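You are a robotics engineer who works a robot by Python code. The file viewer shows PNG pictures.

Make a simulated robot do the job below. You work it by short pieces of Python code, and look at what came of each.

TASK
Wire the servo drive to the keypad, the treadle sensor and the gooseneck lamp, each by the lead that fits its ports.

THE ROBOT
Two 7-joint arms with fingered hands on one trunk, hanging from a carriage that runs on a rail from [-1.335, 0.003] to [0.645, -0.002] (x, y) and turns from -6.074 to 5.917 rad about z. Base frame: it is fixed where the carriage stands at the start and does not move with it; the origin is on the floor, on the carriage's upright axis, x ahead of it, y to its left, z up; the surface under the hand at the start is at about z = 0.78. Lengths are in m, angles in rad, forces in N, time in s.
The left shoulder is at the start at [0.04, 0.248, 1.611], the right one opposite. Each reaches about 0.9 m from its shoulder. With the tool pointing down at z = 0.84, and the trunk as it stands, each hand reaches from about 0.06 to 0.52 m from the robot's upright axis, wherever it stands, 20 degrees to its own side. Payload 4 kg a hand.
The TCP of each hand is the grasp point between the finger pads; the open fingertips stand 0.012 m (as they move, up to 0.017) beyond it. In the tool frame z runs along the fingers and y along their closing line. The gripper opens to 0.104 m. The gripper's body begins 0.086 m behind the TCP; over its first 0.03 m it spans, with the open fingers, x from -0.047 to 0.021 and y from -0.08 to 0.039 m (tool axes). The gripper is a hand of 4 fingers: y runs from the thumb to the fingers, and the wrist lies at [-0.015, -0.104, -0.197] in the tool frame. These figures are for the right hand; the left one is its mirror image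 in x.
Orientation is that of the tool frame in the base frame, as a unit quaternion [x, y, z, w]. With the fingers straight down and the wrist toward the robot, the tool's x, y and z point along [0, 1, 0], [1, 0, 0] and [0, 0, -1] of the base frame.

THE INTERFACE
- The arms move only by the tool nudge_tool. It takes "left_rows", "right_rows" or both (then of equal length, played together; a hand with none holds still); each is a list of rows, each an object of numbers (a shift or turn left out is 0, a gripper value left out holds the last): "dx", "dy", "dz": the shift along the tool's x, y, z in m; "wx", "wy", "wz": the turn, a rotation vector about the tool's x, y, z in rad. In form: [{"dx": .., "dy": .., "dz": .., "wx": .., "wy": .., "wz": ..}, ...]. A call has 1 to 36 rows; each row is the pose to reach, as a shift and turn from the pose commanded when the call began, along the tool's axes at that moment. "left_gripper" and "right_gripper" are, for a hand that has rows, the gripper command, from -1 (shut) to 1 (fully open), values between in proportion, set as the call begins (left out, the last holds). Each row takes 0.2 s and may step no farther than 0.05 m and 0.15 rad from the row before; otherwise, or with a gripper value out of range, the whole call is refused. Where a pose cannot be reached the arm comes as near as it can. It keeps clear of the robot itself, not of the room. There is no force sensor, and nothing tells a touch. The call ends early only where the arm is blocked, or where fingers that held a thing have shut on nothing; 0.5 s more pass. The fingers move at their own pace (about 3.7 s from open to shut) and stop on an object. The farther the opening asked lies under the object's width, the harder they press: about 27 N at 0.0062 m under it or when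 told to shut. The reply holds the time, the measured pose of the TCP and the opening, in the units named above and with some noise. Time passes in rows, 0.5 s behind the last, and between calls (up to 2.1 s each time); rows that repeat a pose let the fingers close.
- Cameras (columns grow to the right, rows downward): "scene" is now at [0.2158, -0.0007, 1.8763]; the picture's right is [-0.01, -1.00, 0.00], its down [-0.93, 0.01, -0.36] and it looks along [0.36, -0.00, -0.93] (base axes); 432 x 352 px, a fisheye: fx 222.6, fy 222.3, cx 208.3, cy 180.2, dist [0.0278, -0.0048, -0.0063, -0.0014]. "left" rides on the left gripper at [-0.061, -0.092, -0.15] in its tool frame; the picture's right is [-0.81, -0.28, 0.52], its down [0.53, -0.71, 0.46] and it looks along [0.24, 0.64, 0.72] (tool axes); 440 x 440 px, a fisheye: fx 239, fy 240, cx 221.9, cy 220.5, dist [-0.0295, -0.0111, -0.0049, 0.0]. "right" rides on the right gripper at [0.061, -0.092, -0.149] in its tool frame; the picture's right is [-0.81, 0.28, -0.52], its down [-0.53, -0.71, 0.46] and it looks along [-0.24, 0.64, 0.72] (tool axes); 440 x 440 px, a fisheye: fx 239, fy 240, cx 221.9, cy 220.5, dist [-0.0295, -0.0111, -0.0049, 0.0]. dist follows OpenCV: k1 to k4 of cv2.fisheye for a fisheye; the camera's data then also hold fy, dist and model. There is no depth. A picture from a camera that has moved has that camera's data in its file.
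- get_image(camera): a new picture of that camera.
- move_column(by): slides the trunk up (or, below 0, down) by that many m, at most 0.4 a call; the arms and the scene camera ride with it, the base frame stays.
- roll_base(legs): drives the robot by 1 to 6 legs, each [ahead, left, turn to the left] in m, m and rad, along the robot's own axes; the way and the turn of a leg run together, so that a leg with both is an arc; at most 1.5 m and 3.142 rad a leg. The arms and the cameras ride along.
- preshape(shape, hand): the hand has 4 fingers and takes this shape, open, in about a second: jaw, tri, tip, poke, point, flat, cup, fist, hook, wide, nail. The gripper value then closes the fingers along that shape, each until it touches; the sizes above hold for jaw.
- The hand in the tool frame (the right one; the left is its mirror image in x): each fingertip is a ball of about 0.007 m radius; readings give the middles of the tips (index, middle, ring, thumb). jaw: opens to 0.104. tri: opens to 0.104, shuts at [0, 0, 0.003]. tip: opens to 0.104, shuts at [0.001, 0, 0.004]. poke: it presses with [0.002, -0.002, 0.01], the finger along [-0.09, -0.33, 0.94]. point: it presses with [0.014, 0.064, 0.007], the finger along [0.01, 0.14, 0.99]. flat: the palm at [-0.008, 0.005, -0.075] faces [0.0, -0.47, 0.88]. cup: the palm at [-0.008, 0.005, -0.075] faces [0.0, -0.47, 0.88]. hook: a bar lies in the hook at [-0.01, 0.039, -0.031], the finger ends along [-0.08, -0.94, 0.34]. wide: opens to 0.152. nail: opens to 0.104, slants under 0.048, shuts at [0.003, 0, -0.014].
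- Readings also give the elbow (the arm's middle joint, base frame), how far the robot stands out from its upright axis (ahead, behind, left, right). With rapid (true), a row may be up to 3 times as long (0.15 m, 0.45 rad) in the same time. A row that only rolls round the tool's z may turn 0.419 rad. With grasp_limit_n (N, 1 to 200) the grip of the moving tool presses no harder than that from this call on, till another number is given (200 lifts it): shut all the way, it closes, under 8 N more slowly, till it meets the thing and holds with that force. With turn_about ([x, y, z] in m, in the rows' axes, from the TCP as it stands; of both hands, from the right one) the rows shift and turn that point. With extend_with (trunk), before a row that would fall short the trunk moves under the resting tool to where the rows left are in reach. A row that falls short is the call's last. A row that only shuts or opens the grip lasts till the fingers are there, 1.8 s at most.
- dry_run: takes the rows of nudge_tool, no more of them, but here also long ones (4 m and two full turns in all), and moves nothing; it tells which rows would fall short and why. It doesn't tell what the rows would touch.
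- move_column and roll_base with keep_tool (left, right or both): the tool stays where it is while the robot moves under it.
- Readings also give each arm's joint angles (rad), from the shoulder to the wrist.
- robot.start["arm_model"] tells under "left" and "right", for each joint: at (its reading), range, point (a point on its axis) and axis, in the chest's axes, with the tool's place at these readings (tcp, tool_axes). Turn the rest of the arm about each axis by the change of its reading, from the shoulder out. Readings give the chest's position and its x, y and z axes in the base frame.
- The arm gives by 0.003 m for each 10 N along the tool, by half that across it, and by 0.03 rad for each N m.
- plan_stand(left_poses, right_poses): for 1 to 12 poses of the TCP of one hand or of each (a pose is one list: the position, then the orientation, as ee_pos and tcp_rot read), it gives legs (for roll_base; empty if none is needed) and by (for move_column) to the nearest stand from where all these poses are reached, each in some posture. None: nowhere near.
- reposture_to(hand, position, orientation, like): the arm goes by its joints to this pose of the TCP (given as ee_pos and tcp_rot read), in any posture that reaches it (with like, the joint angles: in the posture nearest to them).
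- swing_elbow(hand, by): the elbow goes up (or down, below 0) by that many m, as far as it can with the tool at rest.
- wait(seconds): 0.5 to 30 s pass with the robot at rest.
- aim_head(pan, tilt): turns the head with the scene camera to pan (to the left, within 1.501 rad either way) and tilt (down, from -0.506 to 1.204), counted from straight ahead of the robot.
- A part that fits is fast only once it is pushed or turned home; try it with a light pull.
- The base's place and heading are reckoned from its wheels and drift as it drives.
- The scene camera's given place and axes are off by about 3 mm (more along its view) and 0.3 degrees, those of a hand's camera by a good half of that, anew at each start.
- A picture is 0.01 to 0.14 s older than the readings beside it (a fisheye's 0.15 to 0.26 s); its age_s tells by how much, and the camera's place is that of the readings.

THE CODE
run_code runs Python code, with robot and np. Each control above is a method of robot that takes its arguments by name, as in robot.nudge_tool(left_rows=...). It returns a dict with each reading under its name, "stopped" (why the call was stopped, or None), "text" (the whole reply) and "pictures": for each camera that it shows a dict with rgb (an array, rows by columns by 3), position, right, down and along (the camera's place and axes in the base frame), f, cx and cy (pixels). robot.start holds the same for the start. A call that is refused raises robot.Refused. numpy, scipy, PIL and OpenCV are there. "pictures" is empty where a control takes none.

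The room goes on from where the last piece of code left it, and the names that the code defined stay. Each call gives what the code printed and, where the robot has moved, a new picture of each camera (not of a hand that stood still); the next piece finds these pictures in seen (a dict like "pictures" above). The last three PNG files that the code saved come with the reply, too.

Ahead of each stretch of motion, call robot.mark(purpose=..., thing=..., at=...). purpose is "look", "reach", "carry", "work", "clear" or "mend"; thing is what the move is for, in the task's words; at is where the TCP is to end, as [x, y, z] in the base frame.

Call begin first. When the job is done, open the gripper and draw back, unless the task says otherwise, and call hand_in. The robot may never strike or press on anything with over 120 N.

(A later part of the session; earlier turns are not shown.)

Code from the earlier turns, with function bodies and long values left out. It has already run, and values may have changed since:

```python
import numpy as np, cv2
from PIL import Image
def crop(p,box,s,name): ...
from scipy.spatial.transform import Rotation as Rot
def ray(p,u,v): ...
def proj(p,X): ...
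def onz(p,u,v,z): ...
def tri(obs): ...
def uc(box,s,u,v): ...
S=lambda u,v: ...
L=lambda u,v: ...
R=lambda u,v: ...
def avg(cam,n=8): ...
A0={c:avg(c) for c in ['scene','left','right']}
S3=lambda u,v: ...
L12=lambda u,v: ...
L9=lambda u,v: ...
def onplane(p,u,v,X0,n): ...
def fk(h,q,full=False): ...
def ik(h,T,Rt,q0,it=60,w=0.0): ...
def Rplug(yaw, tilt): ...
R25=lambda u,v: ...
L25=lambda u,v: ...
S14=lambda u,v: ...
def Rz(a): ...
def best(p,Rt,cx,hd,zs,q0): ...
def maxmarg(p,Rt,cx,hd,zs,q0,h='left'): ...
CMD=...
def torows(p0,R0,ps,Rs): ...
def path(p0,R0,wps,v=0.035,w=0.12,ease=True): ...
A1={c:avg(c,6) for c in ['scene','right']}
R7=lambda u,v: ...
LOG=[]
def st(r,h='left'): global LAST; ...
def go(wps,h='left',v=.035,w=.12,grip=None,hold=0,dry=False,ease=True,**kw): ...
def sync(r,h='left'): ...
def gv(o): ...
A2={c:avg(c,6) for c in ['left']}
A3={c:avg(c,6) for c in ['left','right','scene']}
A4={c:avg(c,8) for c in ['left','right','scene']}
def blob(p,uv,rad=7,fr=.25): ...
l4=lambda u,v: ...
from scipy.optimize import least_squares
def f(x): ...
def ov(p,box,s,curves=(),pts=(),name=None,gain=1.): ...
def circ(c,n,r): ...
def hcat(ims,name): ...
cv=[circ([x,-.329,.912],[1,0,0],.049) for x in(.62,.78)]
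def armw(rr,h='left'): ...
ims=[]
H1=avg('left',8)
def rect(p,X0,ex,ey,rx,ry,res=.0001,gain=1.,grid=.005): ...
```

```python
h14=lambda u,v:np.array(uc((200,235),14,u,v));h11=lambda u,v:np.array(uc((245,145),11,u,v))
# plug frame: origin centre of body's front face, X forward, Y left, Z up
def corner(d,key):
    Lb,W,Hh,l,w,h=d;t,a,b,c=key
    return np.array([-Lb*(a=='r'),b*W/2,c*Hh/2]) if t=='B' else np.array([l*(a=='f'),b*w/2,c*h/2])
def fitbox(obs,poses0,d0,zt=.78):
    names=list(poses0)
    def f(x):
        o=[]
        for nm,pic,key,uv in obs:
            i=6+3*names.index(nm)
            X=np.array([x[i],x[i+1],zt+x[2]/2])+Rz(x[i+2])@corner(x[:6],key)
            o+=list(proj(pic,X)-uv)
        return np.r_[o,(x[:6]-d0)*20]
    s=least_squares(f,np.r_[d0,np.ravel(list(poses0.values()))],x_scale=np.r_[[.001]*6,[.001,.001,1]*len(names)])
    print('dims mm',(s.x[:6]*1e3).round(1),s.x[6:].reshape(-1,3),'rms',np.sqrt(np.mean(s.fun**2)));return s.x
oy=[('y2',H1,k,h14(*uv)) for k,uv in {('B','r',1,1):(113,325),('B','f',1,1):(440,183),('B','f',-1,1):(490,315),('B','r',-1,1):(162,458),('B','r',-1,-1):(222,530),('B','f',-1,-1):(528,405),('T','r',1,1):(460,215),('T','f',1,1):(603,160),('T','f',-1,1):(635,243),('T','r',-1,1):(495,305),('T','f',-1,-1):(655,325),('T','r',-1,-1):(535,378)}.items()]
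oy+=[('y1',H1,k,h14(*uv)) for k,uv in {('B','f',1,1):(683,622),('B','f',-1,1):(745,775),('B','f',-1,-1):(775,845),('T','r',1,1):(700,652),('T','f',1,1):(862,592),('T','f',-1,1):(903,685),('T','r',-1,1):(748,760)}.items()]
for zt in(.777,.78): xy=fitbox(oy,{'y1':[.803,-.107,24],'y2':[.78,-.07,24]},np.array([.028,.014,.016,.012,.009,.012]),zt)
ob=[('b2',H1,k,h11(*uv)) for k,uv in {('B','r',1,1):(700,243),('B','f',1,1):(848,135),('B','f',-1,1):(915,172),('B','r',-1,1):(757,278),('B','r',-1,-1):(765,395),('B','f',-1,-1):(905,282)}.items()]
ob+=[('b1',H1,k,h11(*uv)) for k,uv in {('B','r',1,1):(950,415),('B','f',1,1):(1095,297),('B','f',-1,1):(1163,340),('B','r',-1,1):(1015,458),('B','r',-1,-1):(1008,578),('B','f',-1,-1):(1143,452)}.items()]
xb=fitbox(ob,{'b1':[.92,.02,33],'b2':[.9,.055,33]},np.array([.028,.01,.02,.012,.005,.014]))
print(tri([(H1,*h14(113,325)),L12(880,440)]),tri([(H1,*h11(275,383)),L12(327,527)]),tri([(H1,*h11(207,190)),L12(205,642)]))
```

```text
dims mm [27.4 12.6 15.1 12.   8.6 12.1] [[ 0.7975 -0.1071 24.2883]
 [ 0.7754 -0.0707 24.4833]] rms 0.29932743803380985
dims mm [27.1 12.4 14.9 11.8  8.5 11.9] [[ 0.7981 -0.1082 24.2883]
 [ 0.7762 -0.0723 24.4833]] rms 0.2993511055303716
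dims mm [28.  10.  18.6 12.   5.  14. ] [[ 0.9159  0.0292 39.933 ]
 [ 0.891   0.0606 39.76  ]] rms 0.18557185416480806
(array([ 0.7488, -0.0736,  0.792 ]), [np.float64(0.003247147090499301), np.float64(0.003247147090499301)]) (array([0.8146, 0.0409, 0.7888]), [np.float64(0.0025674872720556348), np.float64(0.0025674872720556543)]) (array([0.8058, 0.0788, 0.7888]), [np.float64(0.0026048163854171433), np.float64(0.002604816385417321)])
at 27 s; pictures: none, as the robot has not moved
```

```python
def boxc(c,Rm,x0,x1,W,Hh):
    V=lambda a,b,cc:np.array(c)+Rm@[a,b*W/2,cc*Hh/2]
    cv=[[V(a,1,1),V(a,-1,1),V(a,-1,-1),V(a,1,-1),V(a,1,1)] for a in(x0,x1)]
    return cv+[[V(x0,b,cc),V(x1,b,cc)] for b in(1,-1) for cc in(1,-1)]
def plugc(c,Rm,d): return boxc(c,Rm,-d[0],0,d[1],d[2])+boxc(c,Rm,0,d[3],d[4],d[5])
c1=np.array([.7981,-.1082,.7875])
hcat([ov(A4['left'],(208,240,248,280),15,gain=1.3),ov(A4['left'],(208,240,248,280),15,plugc(c1,Rz(24.3),xy[:6]),gain=1.3)],'a.png')
Image.fromarray(rect(H1,[.8,-.1,.782],[1,0,0],[0,1,0],(-.1,.16),(-.06,.22),res=.00025,grid=.01)).save('b.png')
CAMP=np.array([-.061,-.092,-.15])
M=np.array([robot.start['pictures']['left'][k] for k in('right','down','along')]).T
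RC=[]
for pic,rr in [(A0['left'],robot.start),(A2['left'],LOG[1]),(A3['left'],LOG[3]),(A4['left'],LOG[4]),(H1,LOG[5])]:
    Rt=Rot.from_quat(rr['left_tcp_rot']).as_matrix();M=np.array([pic[k] for k in('right','down','along')]).T
    RC.append((Rt.T@(pic['position']-rr['left_ee_pos']),Rot.from_matrix(Rt.T@M).as_rotvec()));print(*RC[-1])
CAMP=np.mean([a for a,b in RC],0);CAMR=Rot.from_rotvec(np.mean([b for a,b in RC],0)).as_matrix()
def intool(p):
    q=dict(p);q['position']=CAMP;q['right'],q['down'],q['along']=CAMR.T;return q
tp=np.array(LAST['left_fingertips'])
hcat([rect(intool(H1),[-.003,0,0],[0,1,0],[0,0,-1],(-.04,.07),(-.02,.11),res=.0002,grid=.01,gain=1.8),ov(intool(H1),(170,190,270,320),6,[circ(t,t-CAMP,.007) for t in tp[[0,3]]],gain=1.8)],'c.png')
```

```text
[-0.0591 -0.0918 -0.1487] [-0.5806 -0.8395 -2.4888]
[-0.0625 -0.0928 -0.1497] [-0.5842 -0.8435 -2.4867]
[-0.062  -0.0902 -0.1483] [-0.5843 -0.845  -2.4857]
[-0.0616 -0.0903 -0.1495] [-0.5826 -0.8425 -2.4885]
[-0.0612 -0.0905 -0.1478] [-0.5807 -0.8441 -2.4864]
at 27 s; pictures: a.png, b.png, c.png
```

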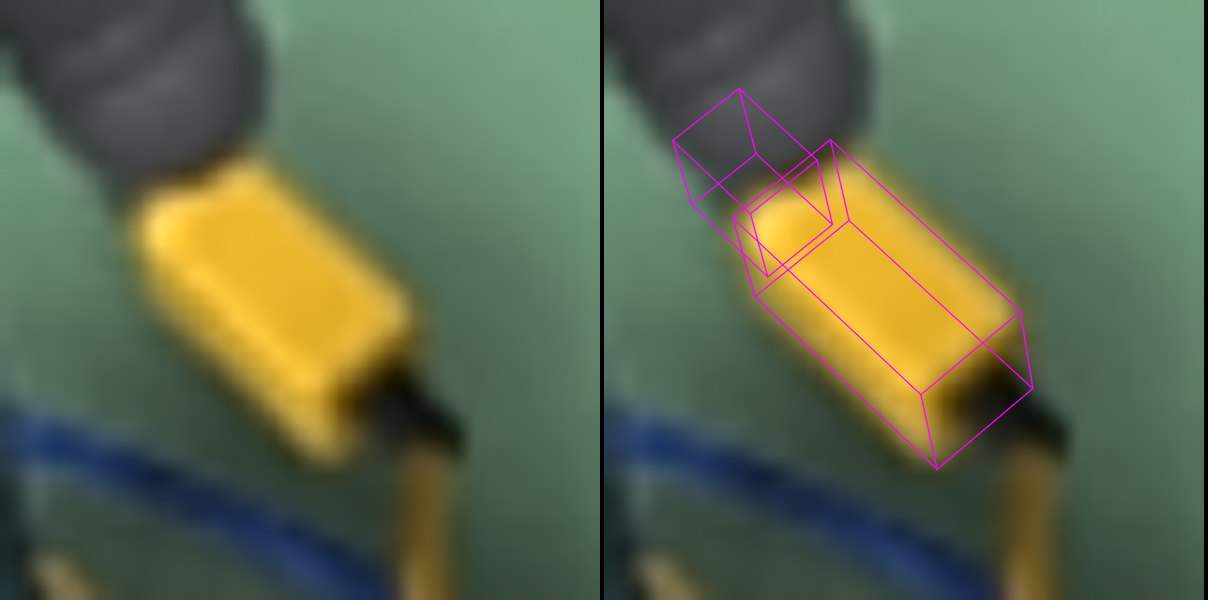

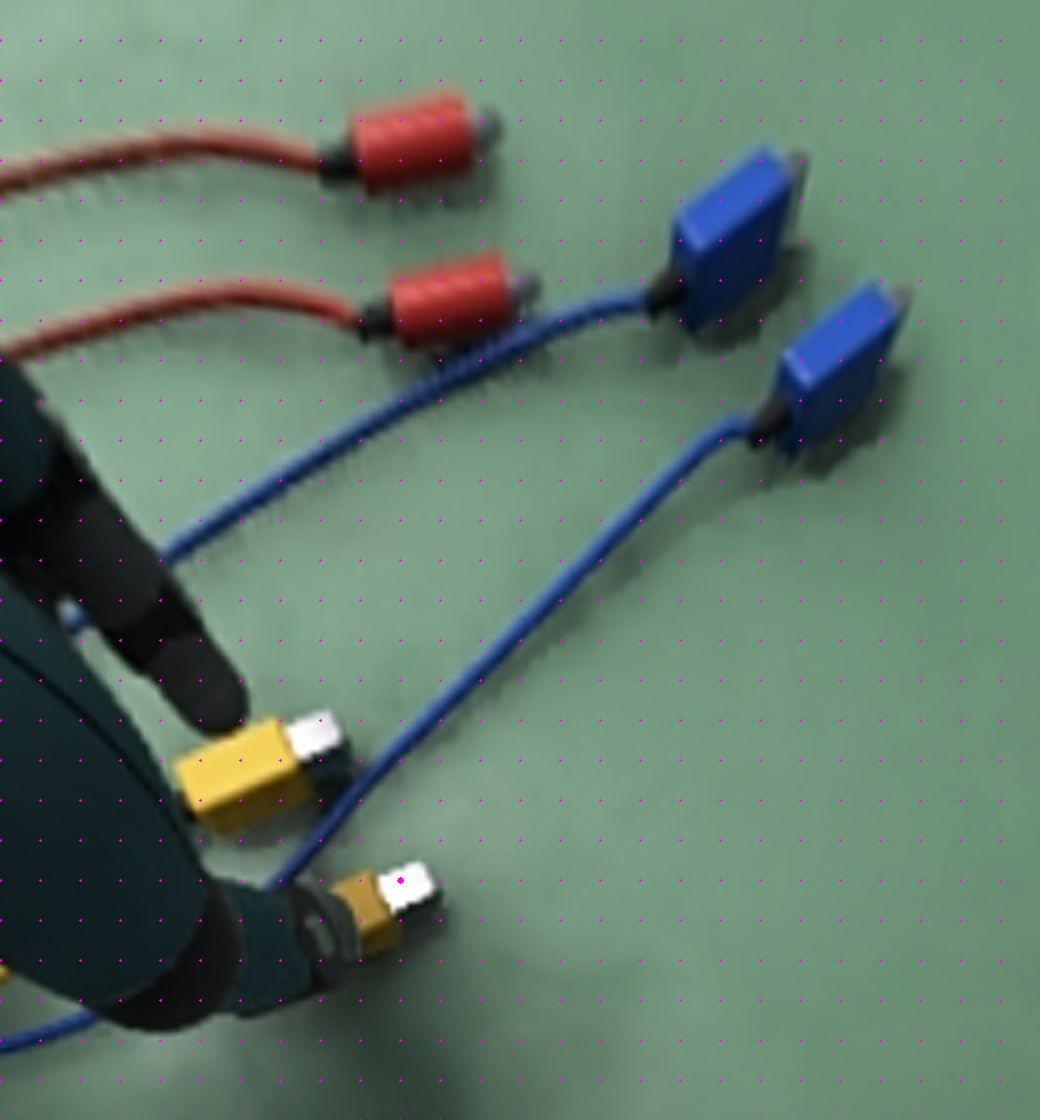

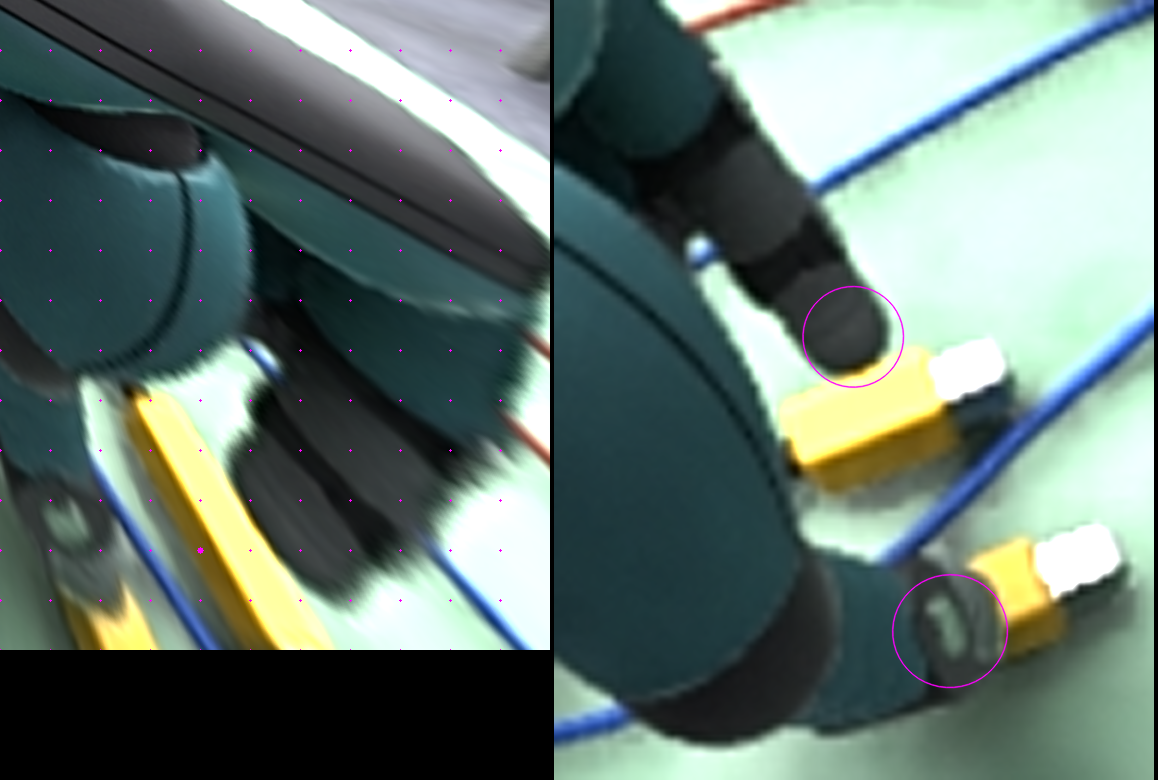

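```python
CAMP=np.array([-.061,-.0915,-.1495])
def tool(p):
    M=np.array([p[k] for k in('right','down','along')]).T;Rt=M@CAMR.T
    return np.array(p['position'])-Rt@CAMP,Rt
def wclear(p,Rt,q0):
    C=np.array(LAST['chest axes']).T;c=np.array(LAST['chest position'])
    q,e=ik('left',C.T@(p-c),C.T@Rt,q0);_,_,ps,axs=fk('left',q,True);w=C@ps[5]+c;a=C@axs[5]
    X=np.concatenate([circ(w+s*a,a,.039) for s in np.linspace(-.035,.035,8)])
    d=np.hypot(np.maximum(np.hypot(X[:,1]+.329,X[:,2]-.912)-.051,0),np.maximum(X[:,0]-.787,0))
    return round(d.min(),4),q.round(2),round(e,4)
for tl in (8,12,16,20):
    print(tl,'tipped',wclear(np.array([.788,-.128,.791]),Rplug(24,tl),LAST['left_joint angles']),'upright',wclear(np.array([.785,-.114,.794]),Rplug(24,tl),LAST['left_joint angles']))
print(tool(H1)[0],tool(A4['left'])[0],tool(A3['left'])[0],tool(A2['left'])[0],tool(A0['left'])[0])
print(Rot.from_matrix(tool(H1)[1]@Rplug(24,16).T).as_rotvec())
Image.fromarray(rect(A3['left'],[.6,-.1,.782],[1,0,0],[0,1,0],(-.25,.3),(-.25,.22),res=.0005,grid=.05)).save('a.png')
```

```text
8 tipped (np.float64(0.0169), array([-0.05,  0.23,  0.89,  1.19, -0.24, -1.85,  2.65]), np.float64(0.0)) upright (np.float64(0.0272), array([-0.08,  0.21,  0.91,  1.24, -0.23, -1.86,  2.64]), np.float64(0.0))
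12 tipped (np.float64(0.005), array([-0.05,  0.22,  0.87,  1.21, -0.28, -1.84,  2.71]), np.float64(0.0)) upright (np.float64(0.018), array([-0.09,  0.19,  0.88,  1.26, -0.27, -1.84,  2.69]), np.float64(0.0))
16 tipped (np.float64(0.0), array([-0.06,  0.2 ,  0.84,  1.22, -0.32, -1.82,  2.77]), np.float64(0.0)) upright (np.float64(0.011), array([-0.09,  0.18,  0.86,  1.27, -0.32, -1.83,  2.75]), np.float64(0.0))
20 tipped (np.float64(0.0), array([-0.06,  0.18,  0.82,  1.23, -0.37, -1.8 ,  2.82]), np.float64(0.0)) upright (np.float64(0.0036), array([-0.1 ,  0.16,  0.83,  1.28, -0.36, -1.81,  2.81]), np.float64(0.0))
[ 0.7881 -0.114   0.8481] [ 0.701  -0.1029  0.9207] [ 0.701  -0.1033  1.13  ] [ 0.5315 -0.1005  1.1304] [0.4931 0.1011 1.1561]
[0.0035 0.0041 0.0059]
at 27 s; pictures: a.png
```

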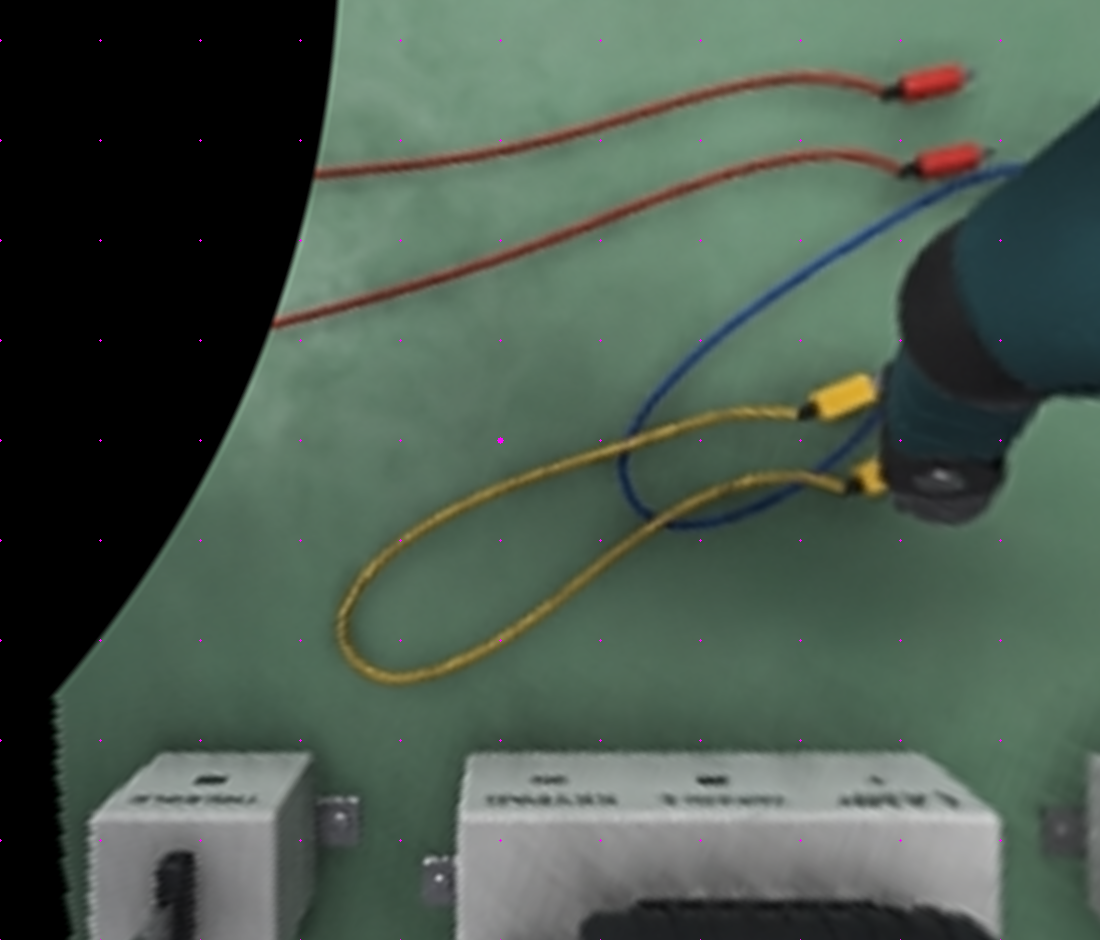

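```python
BALL=np.array([0.0002,-.0005,.0033])
def look(n=8):
    p=avg('left',n);T,Rt=tool(p);CMD['left']=(T,Rt);p['T']=T;p['R']=Rt;p['tips']=np.array(LAST['left_fingertips']);PICS.append(p)
    print(' pic',len(PICS)-1,'tcp',T,'ball',T+Rt@BALL);return p
def at(ball,Rt): return (np.array(ball,float)-Rt@BALL,Rt)
PICS=[]
for p in (A4['left'],H1): p['T'],p['R']=tool(p);p['tips']=tp;PICS.append(p)
CMD['left']=tool(H1)
tg=at([.7862,-.1134,.791],Rplug(24.3,14));print(tg[0],wclear(*tg,LAST['left_joint angles']))
robot.mark(purpose='reach',thing='treadle sensor lead (yellow), first plug',at=tg[0].tolist())
r=go([tg],v=.014,grip=gv(.021))
G1=look()
hcat([ov(G1,(195,225,275,305),8,gain=1.3),ov(G1,(195,225,275,305),8,plugc(c1,Rz(24.3),xy[:6])+[circ(G1['T']+G1['R']@t,G1['R']@(t-CAMP),.007) for t in G1['tips'][[0,3]]],gain=1.3)],'a.png')
```

```text
[ 0.7854 -0.1132  0.7943] (np.float64(0.0153), array([-0.09,  0.19,  0.87,  1.26, -0.29, -1.84,  2.72]), np.float64(0.0))
t 28.6 stopped None pos [0.7851, -0.1138, 0.7942] rot [-0.207, 0.971, 0.023, 0.119] open 0.0209
 q [-0.103, 0.185, 0.867, 1.283, -0.281, -1.843, 2.726] elbow [0.4999, -0.0283, 1.0859] chest [0.1707, 0.0004, 1.4012] [0.168, 0.0015, -1.573]
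 tips [[-0.001, 0.017, 0.0043], [0.0089, -0.003, -0.0471], [0.0244, -0.0066, -0.056], [0.0, -0.019, 0.0027]]
 err mm [-0.3 -0.6 -0.1] rot [-0.0048 -0.0006 -0.0046]
 pic 2 tcp [ 0.784  -0.1141  0.7936] ball [ 0.7848 -0.1144  0.7903]
at 29 s; pictures: scene, left, a.png
```

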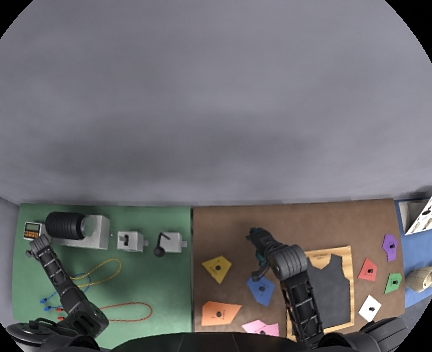

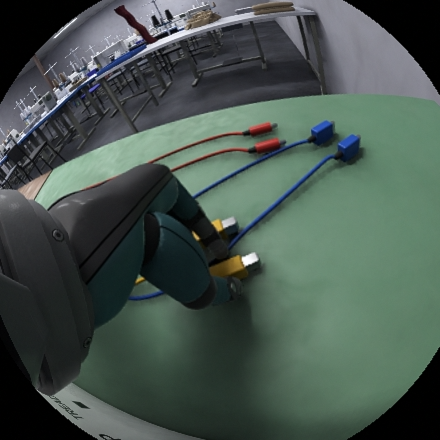

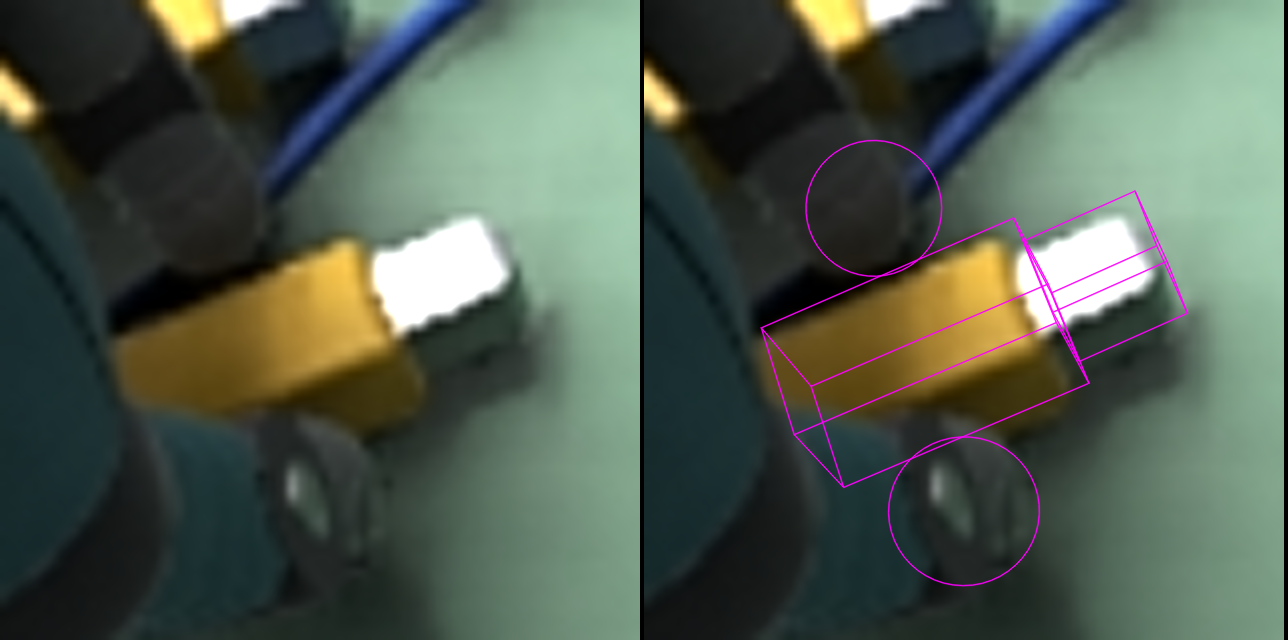

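```python
def grip(g,n=1,**kw):
    r=robot.nudge_tool(left_rows=[{'dx':0.}]*n,left_gripper=float(g),**kw);st(r);return r
r=grip(-1)
G2=look()
robot.mark(purpose='carry',thing='treadle sensor lead (yellow), first plug',at=[.465,-.1,.794])
if .008<r['left_opening']<.016:
    T,Rt=CMD['left']
    r=go([(T+[-.004,0,.035],Rt),([.62,-.09,.865],Rplug(-40,14)),([.465,-.10,.835],Rplug(-90,14))],v=.03,w=.12)
    G3=look()
    hcat([ov(p,(195,225,275,305),8,gain=1.3) for p in(G2,G3)],'a.png')
```

```text
t 29.9 stopped None pos [0.7846, -0.1133, 0.7946] rot [-0.207, 0.971, 0.024, 0.118] open 0.0041
 q [-0.105, 0.183, 0.867, 1.285, -0.281, -1.847, 2.724] elbow [0.5003, -0.0302, 1.0838] chest [0.1707, 0.0005, 1.4012] [0.168, 0.0015, -1.573]
 tips [[-0.0017, 0.0115, 0.005], [0.009, -0.0033, -0.0514], [0.0246, -0.0065, -0.0587], [0.0013, -0.01, 0.0028]]
 pic 3 tcp [ 0.7846 -0.1126  0.7944] ball [ 0.7854 -0.1128  0.7911]
at 30 s; pictures: scene, left
```

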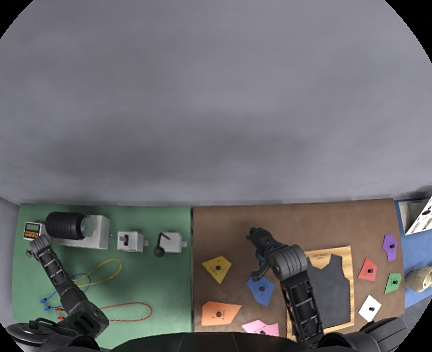

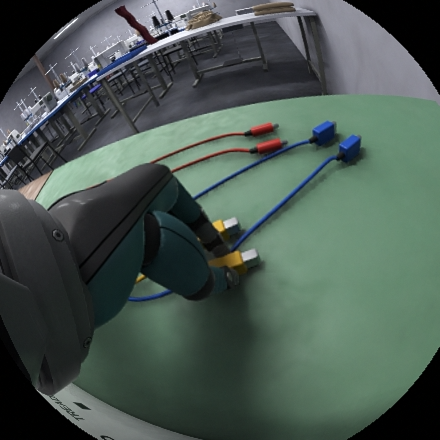

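```python
def tipc(p,r=.007): return [circ(p['T']+p['R']@t,p['R']@(t-CAMP),r) for t in p['tips'][[0,3]]]
hcat([ov(G1,(195,225,275,305),8,gain=1.5),ov(G2,(195,225,275,305),8,gain=1.5)],'a.png')
ov(G2,(170,195,280,310),9,tipc(G2),gain=1.8,name='b.png')
print(r['text'])
```

```text
t: 29.9
left_ee_pos: [0.7846, -0.1133, 0.7946]
left_tcp_rot: [-0.207, 0.971, 0.024, 0.118]
left_opening: 0.0041
left_shape: tip
left_fingertips: [[-0.0017, 0.0115, 0.005], [0.009, -0.0033, -0.0514], [0.0246, -0.0065, -0.0587], [0.0013, -0.01, 0.0028]]
left_joint angles: [-0.105, 0.183, 0.867, 1.285, -0.281, -1.847, 2.724]
left_elbow: [0.5003, -0.0302, 1.0838]
right_ee_pos: [0.0083, -0.2439, 0.9151]
right_tcp_rot: [0.981, 0.141, -0.009, -0.136]
right_opening: 0.1037
right_shape: jaw
right_fingertips: [[0.0065, 0.0587, 0.0025], [-0.0113, 0.0585, 0.004], [-0.0284, 0.0588, 0.0002], [0.0001, -0.0592, 0.0019]]
right_joint angles: [-0.654, 0.173, -0.246, 2.351, 0.0, -1.302, 0.012]
right_elbow: [-0.1254, 0.1324, 1.131]
left joints allow a turn about the tool's z of: [3.316, -1.745]
trunk travel left (down, up): [-0.523, 0.24]
robot x, y, heading: [0.168, 0.0015, -1.573]
stands out: [0.331, 0.206, 0.697, 0.359]
chest position: [0.1707, 0.0005, 1.4012]
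chest axes: [[-0.0051, -1.0, -0.0002], [1.0, -0.0051, 0.0002], [-0.0002, -0.0002, 1.0]]
head pan, tilt: [-0.012, 1.201]
at 30 s; pictures: a.png, b.png
```

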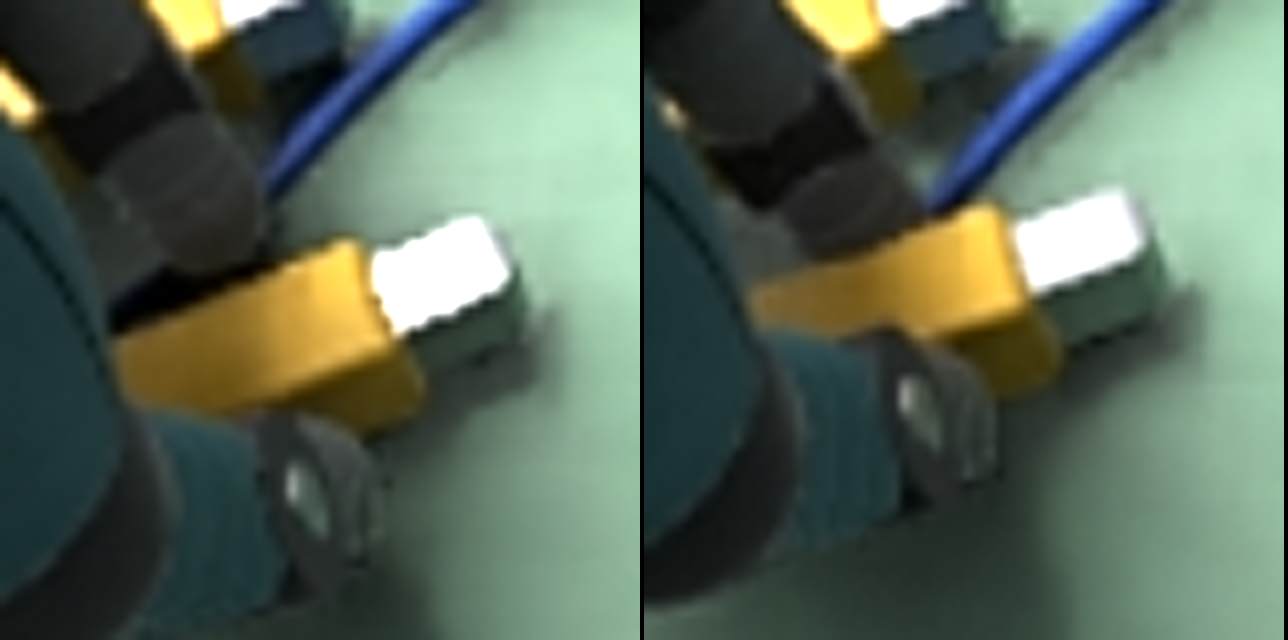

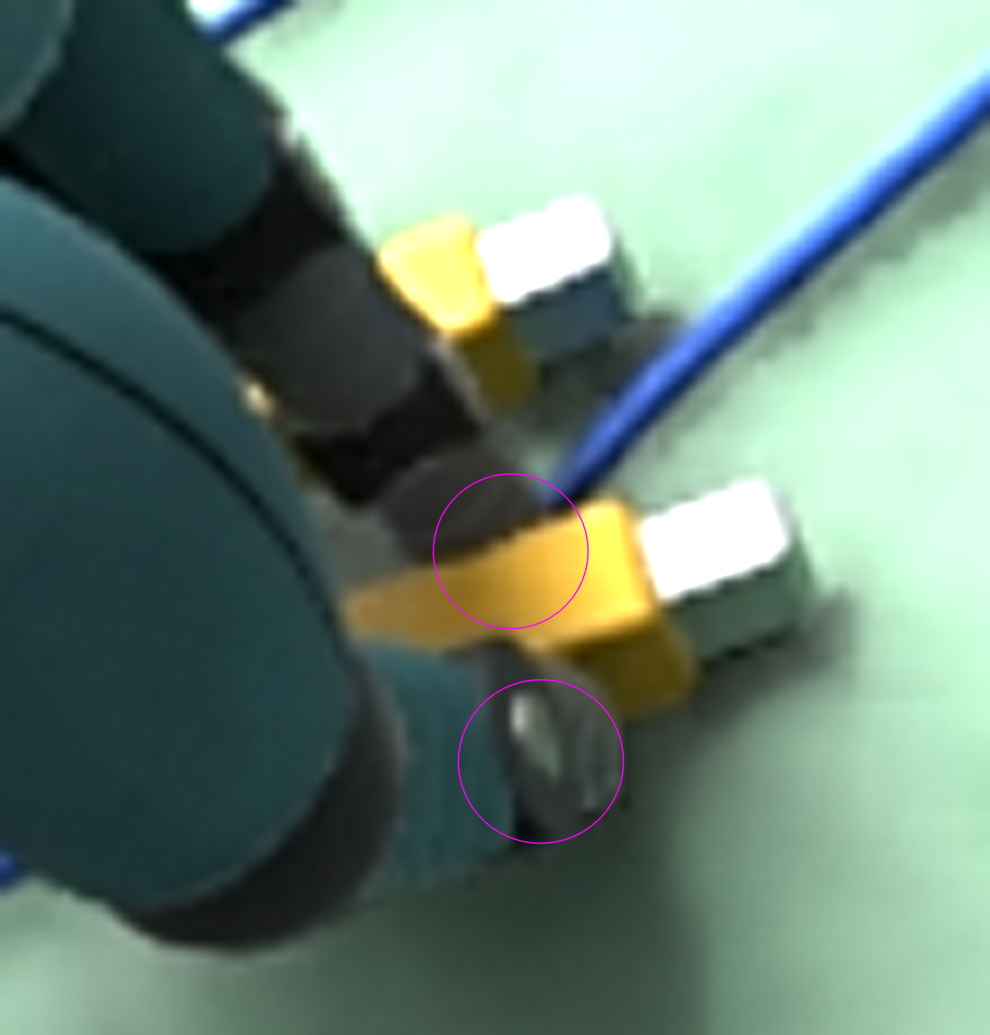

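```python
T,Rt=CMD['left']
r=go([(T+[-.004,0,.035],Rt),([.62,-.09,.86],Rplug(-40,14)),([.465,-.10,.83],Rplug(-90,14))],v=.03,w=.12)
G3=look()
hcat([ov(p,(195,225,275,305),8,gain=1.3) for p in(G2,G3)],'a.png')
ov(G3,(110,110,440,440),3,name='b.png')
```

```text
t 34.9 stopped None pos [0.4667, -0.1016, 0.8288] rot [0.701, 0.703, -0.084, 0.088] open 0.0042
 q [-1.014, 0.351, -0.361, 2.105, -0.833, -1.332, 2.475] elbow [0.5195, 0.2062, 1.2152] chest [0.1706, 0.0003, 1.4014] [0.168, 0.0015, -1.573]
 tips [[-0.0017, 0.0115, 0.005], [0.008, -0.0037, -0.057], [0.0258, -0.0055, -0.0664], [0.0013, -0.01, 0.0028]]
 err mm [ 1.7 -1.6 -1.2] rot [ 0.0005 -0.0053  0.0035]
 pic 4 tcp [ 0.4677 -0.1026  0.8277] ball [ 0.4672 -0.1032  0.8244]
at 35 s; pictures: scene, left, a.png, b.png
```

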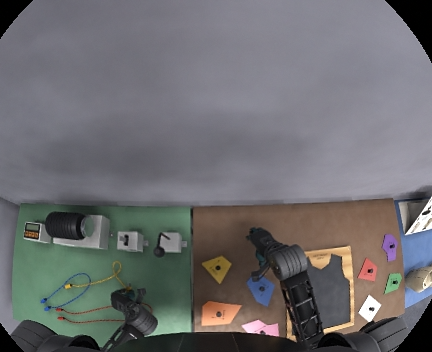

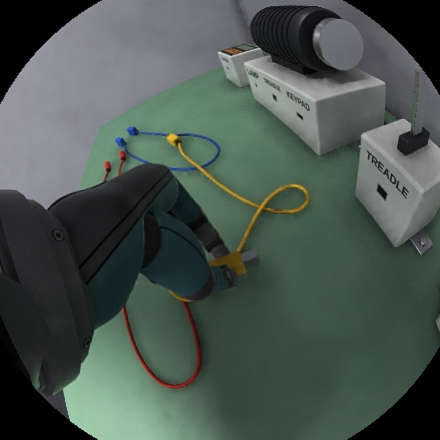

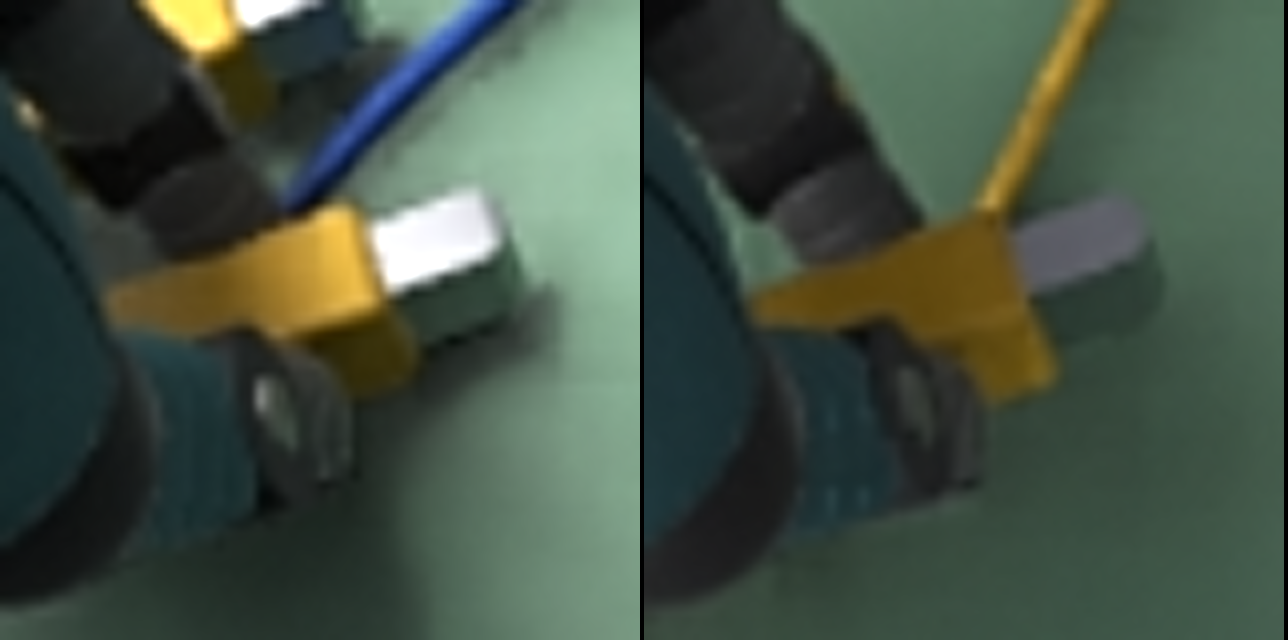

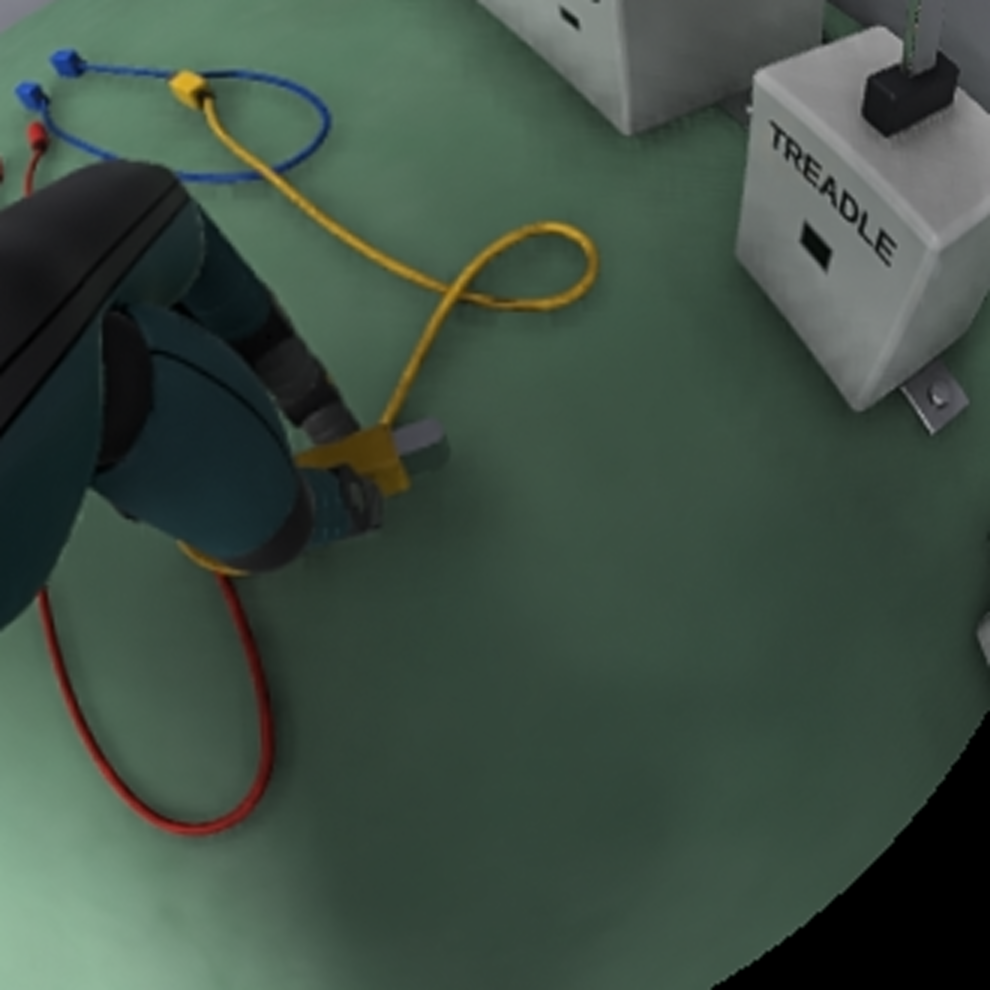

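```python
sc=avg('scene',6)
hcat([rect(p,[.45,-.1,.782],[1,0,0],[0,1,0],(-.1,.2),(-.18,.16),res=.0005,grid=.05,gain=1.3) for p in(G3,sc)],'a.png')
hcat([rect(G3,[.4655,-.2547,.8185],[-1,0,0],[0,0,1],(-.045,.045),(-.045,.05),gain=1.3)],'b.png')
```

```text
at 35 s; pictures: a.png, b.png
```

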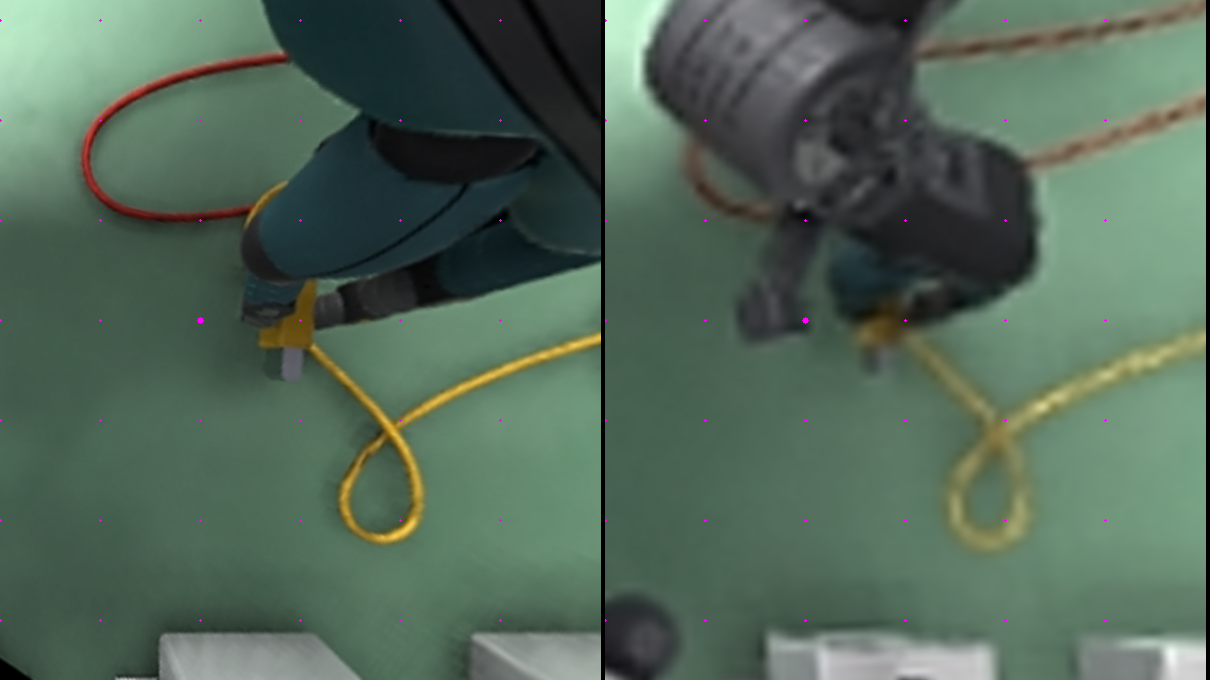

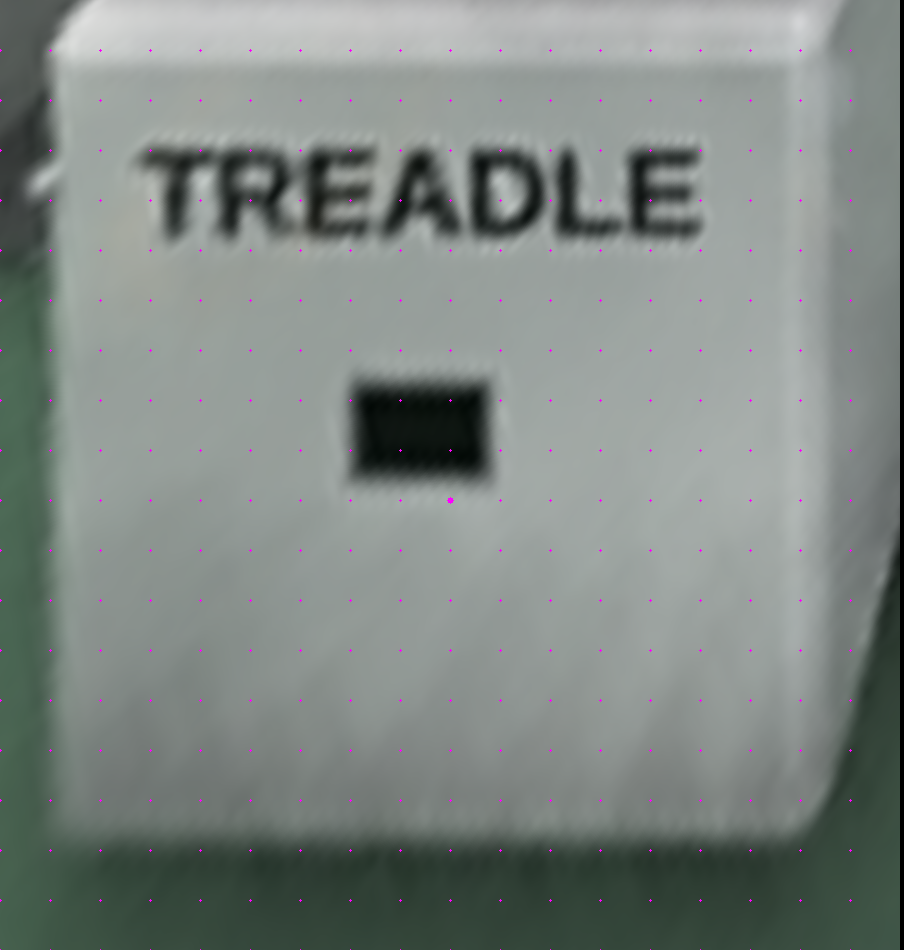

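```python
T,Rt=CMD['left'];CMD['left']=((T+np.array(LAST['left_ee_pos']))/2,Rt)
tg=at([.432,-.135,.7912],Rplug(-90,14))
robot.mark(purpose='carry',thing='treadle sensor lead (yellow), first plug',at=tg[0].tolist())
r=go([(tg[0]+[.004,.004,.012],tg[1]),tg],v=.015)
G4=look()
r=grip(gv(.02))
G5=look()
hcat([ov(p,(195,225,275,305),8,gain=1.6) for p in(G4,G5)],'a.png')
```

```text
t 36.5 stopped None pos [0.4301, -0.1345, 0.7945] rot [0.703, 0.701, -0.084, 0.087] open 0.004
 q [-0.85, 0.257, -0.428, 1.951, -0.864, -1.351, 2.452] elbow [0.4891, 0.1804, 1.1682] chest [0.1706, -0.0003, 1.4017] [0.168, 0.0015, -1.573]
 tips [[-0.0003, 0.0108, 0.0047], [0.008, -0.0037, -0.057], [0.0258, -0.0055, -0.0664], [0.0052, -0.0087, 0.002]]
 err mm [-2.4 -0.1  0. ] rot [ 0.002  -0.0046 -0.0023]
 pic 5 tcp [ 0.4309 -0.1333  0.7948] ball [ 0.4304 -0.1339  0.7915]
t 39.0 stopped None pos [0.4299, -0.1344, 0.7945] rot [0.703, 0.701, -0.084, 0.087] open 0.018
 q [-0.85, 0.257, -0.428, 1.951, -0.864, -1.351, 2.452] elbow [0.4891, 0.1804, 1.1682] chest [0.1705, -0.0003, 1.4017] [0.168, 0.0015, -1.573]
 tips [[-0.0012, 0.0169, 0.0053], [0.0093, -0.0045, -0.047], [0.0246, -0.0073, -0.0561], [0.0008, -0.0184, 0.0029]]
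 pic 6 tcp [ 0.4309 -0.1334  0.7948] ball [ 0.4304 -0.134   0.7916]
at 39 s; pictures: scene, left, a.png
```

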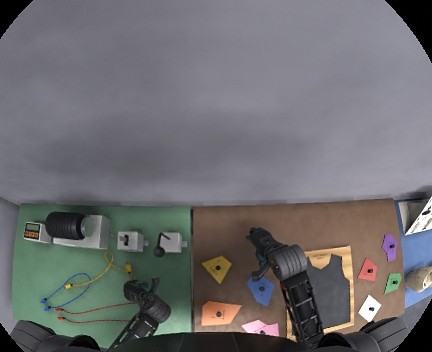

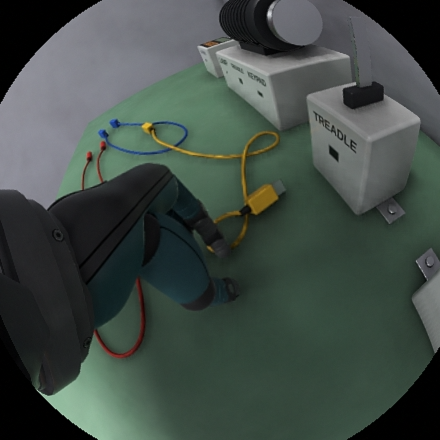

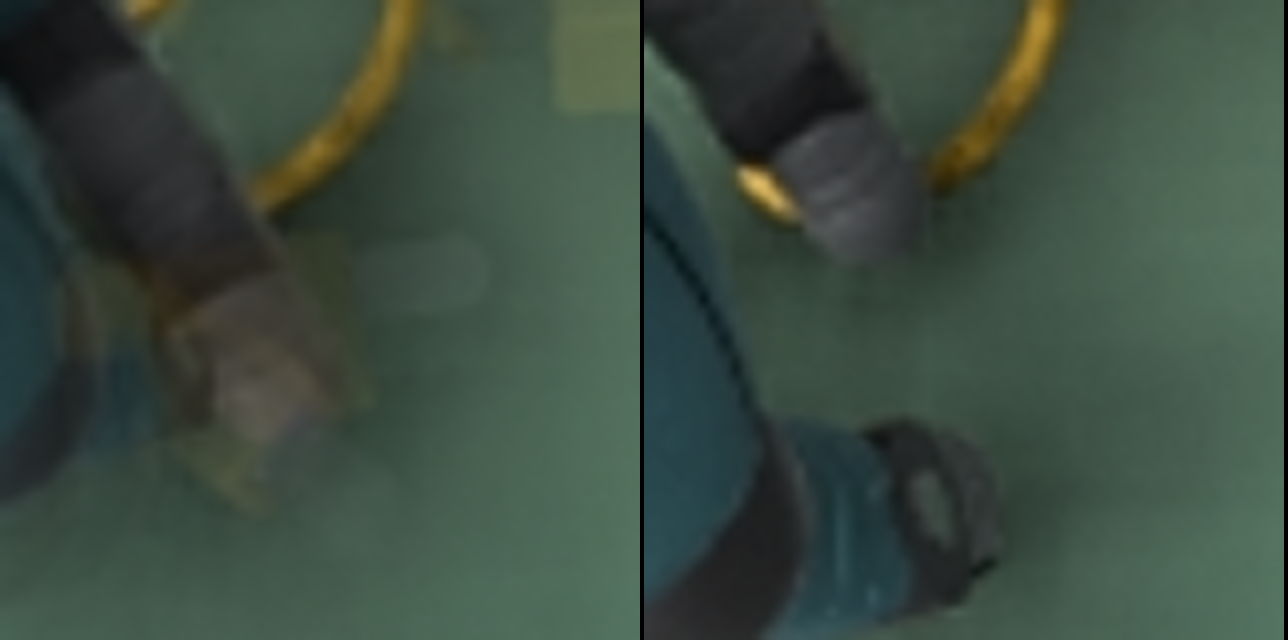

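```python
G5=look()
ov(G5,(230,170,300,230),15,gain=1.7,name='a.png')
hcat([rect(G5,[.45,-.1,.782],[1,0,0],[0,1,0],(-.1,.2),(-.18,.1),res=.0003,grid=.05,gain=1.5)],'b.png')
print(tool(seen['left'])[0])
```

```text
pic 7 tcp [ 0.4309 -0.1334  0.7948] ball [ 0.4304 -0.134   0.7916]
[ 0.4309 -0.1334  0.7948]
at 39 s; pictures: a.png, b.png
```

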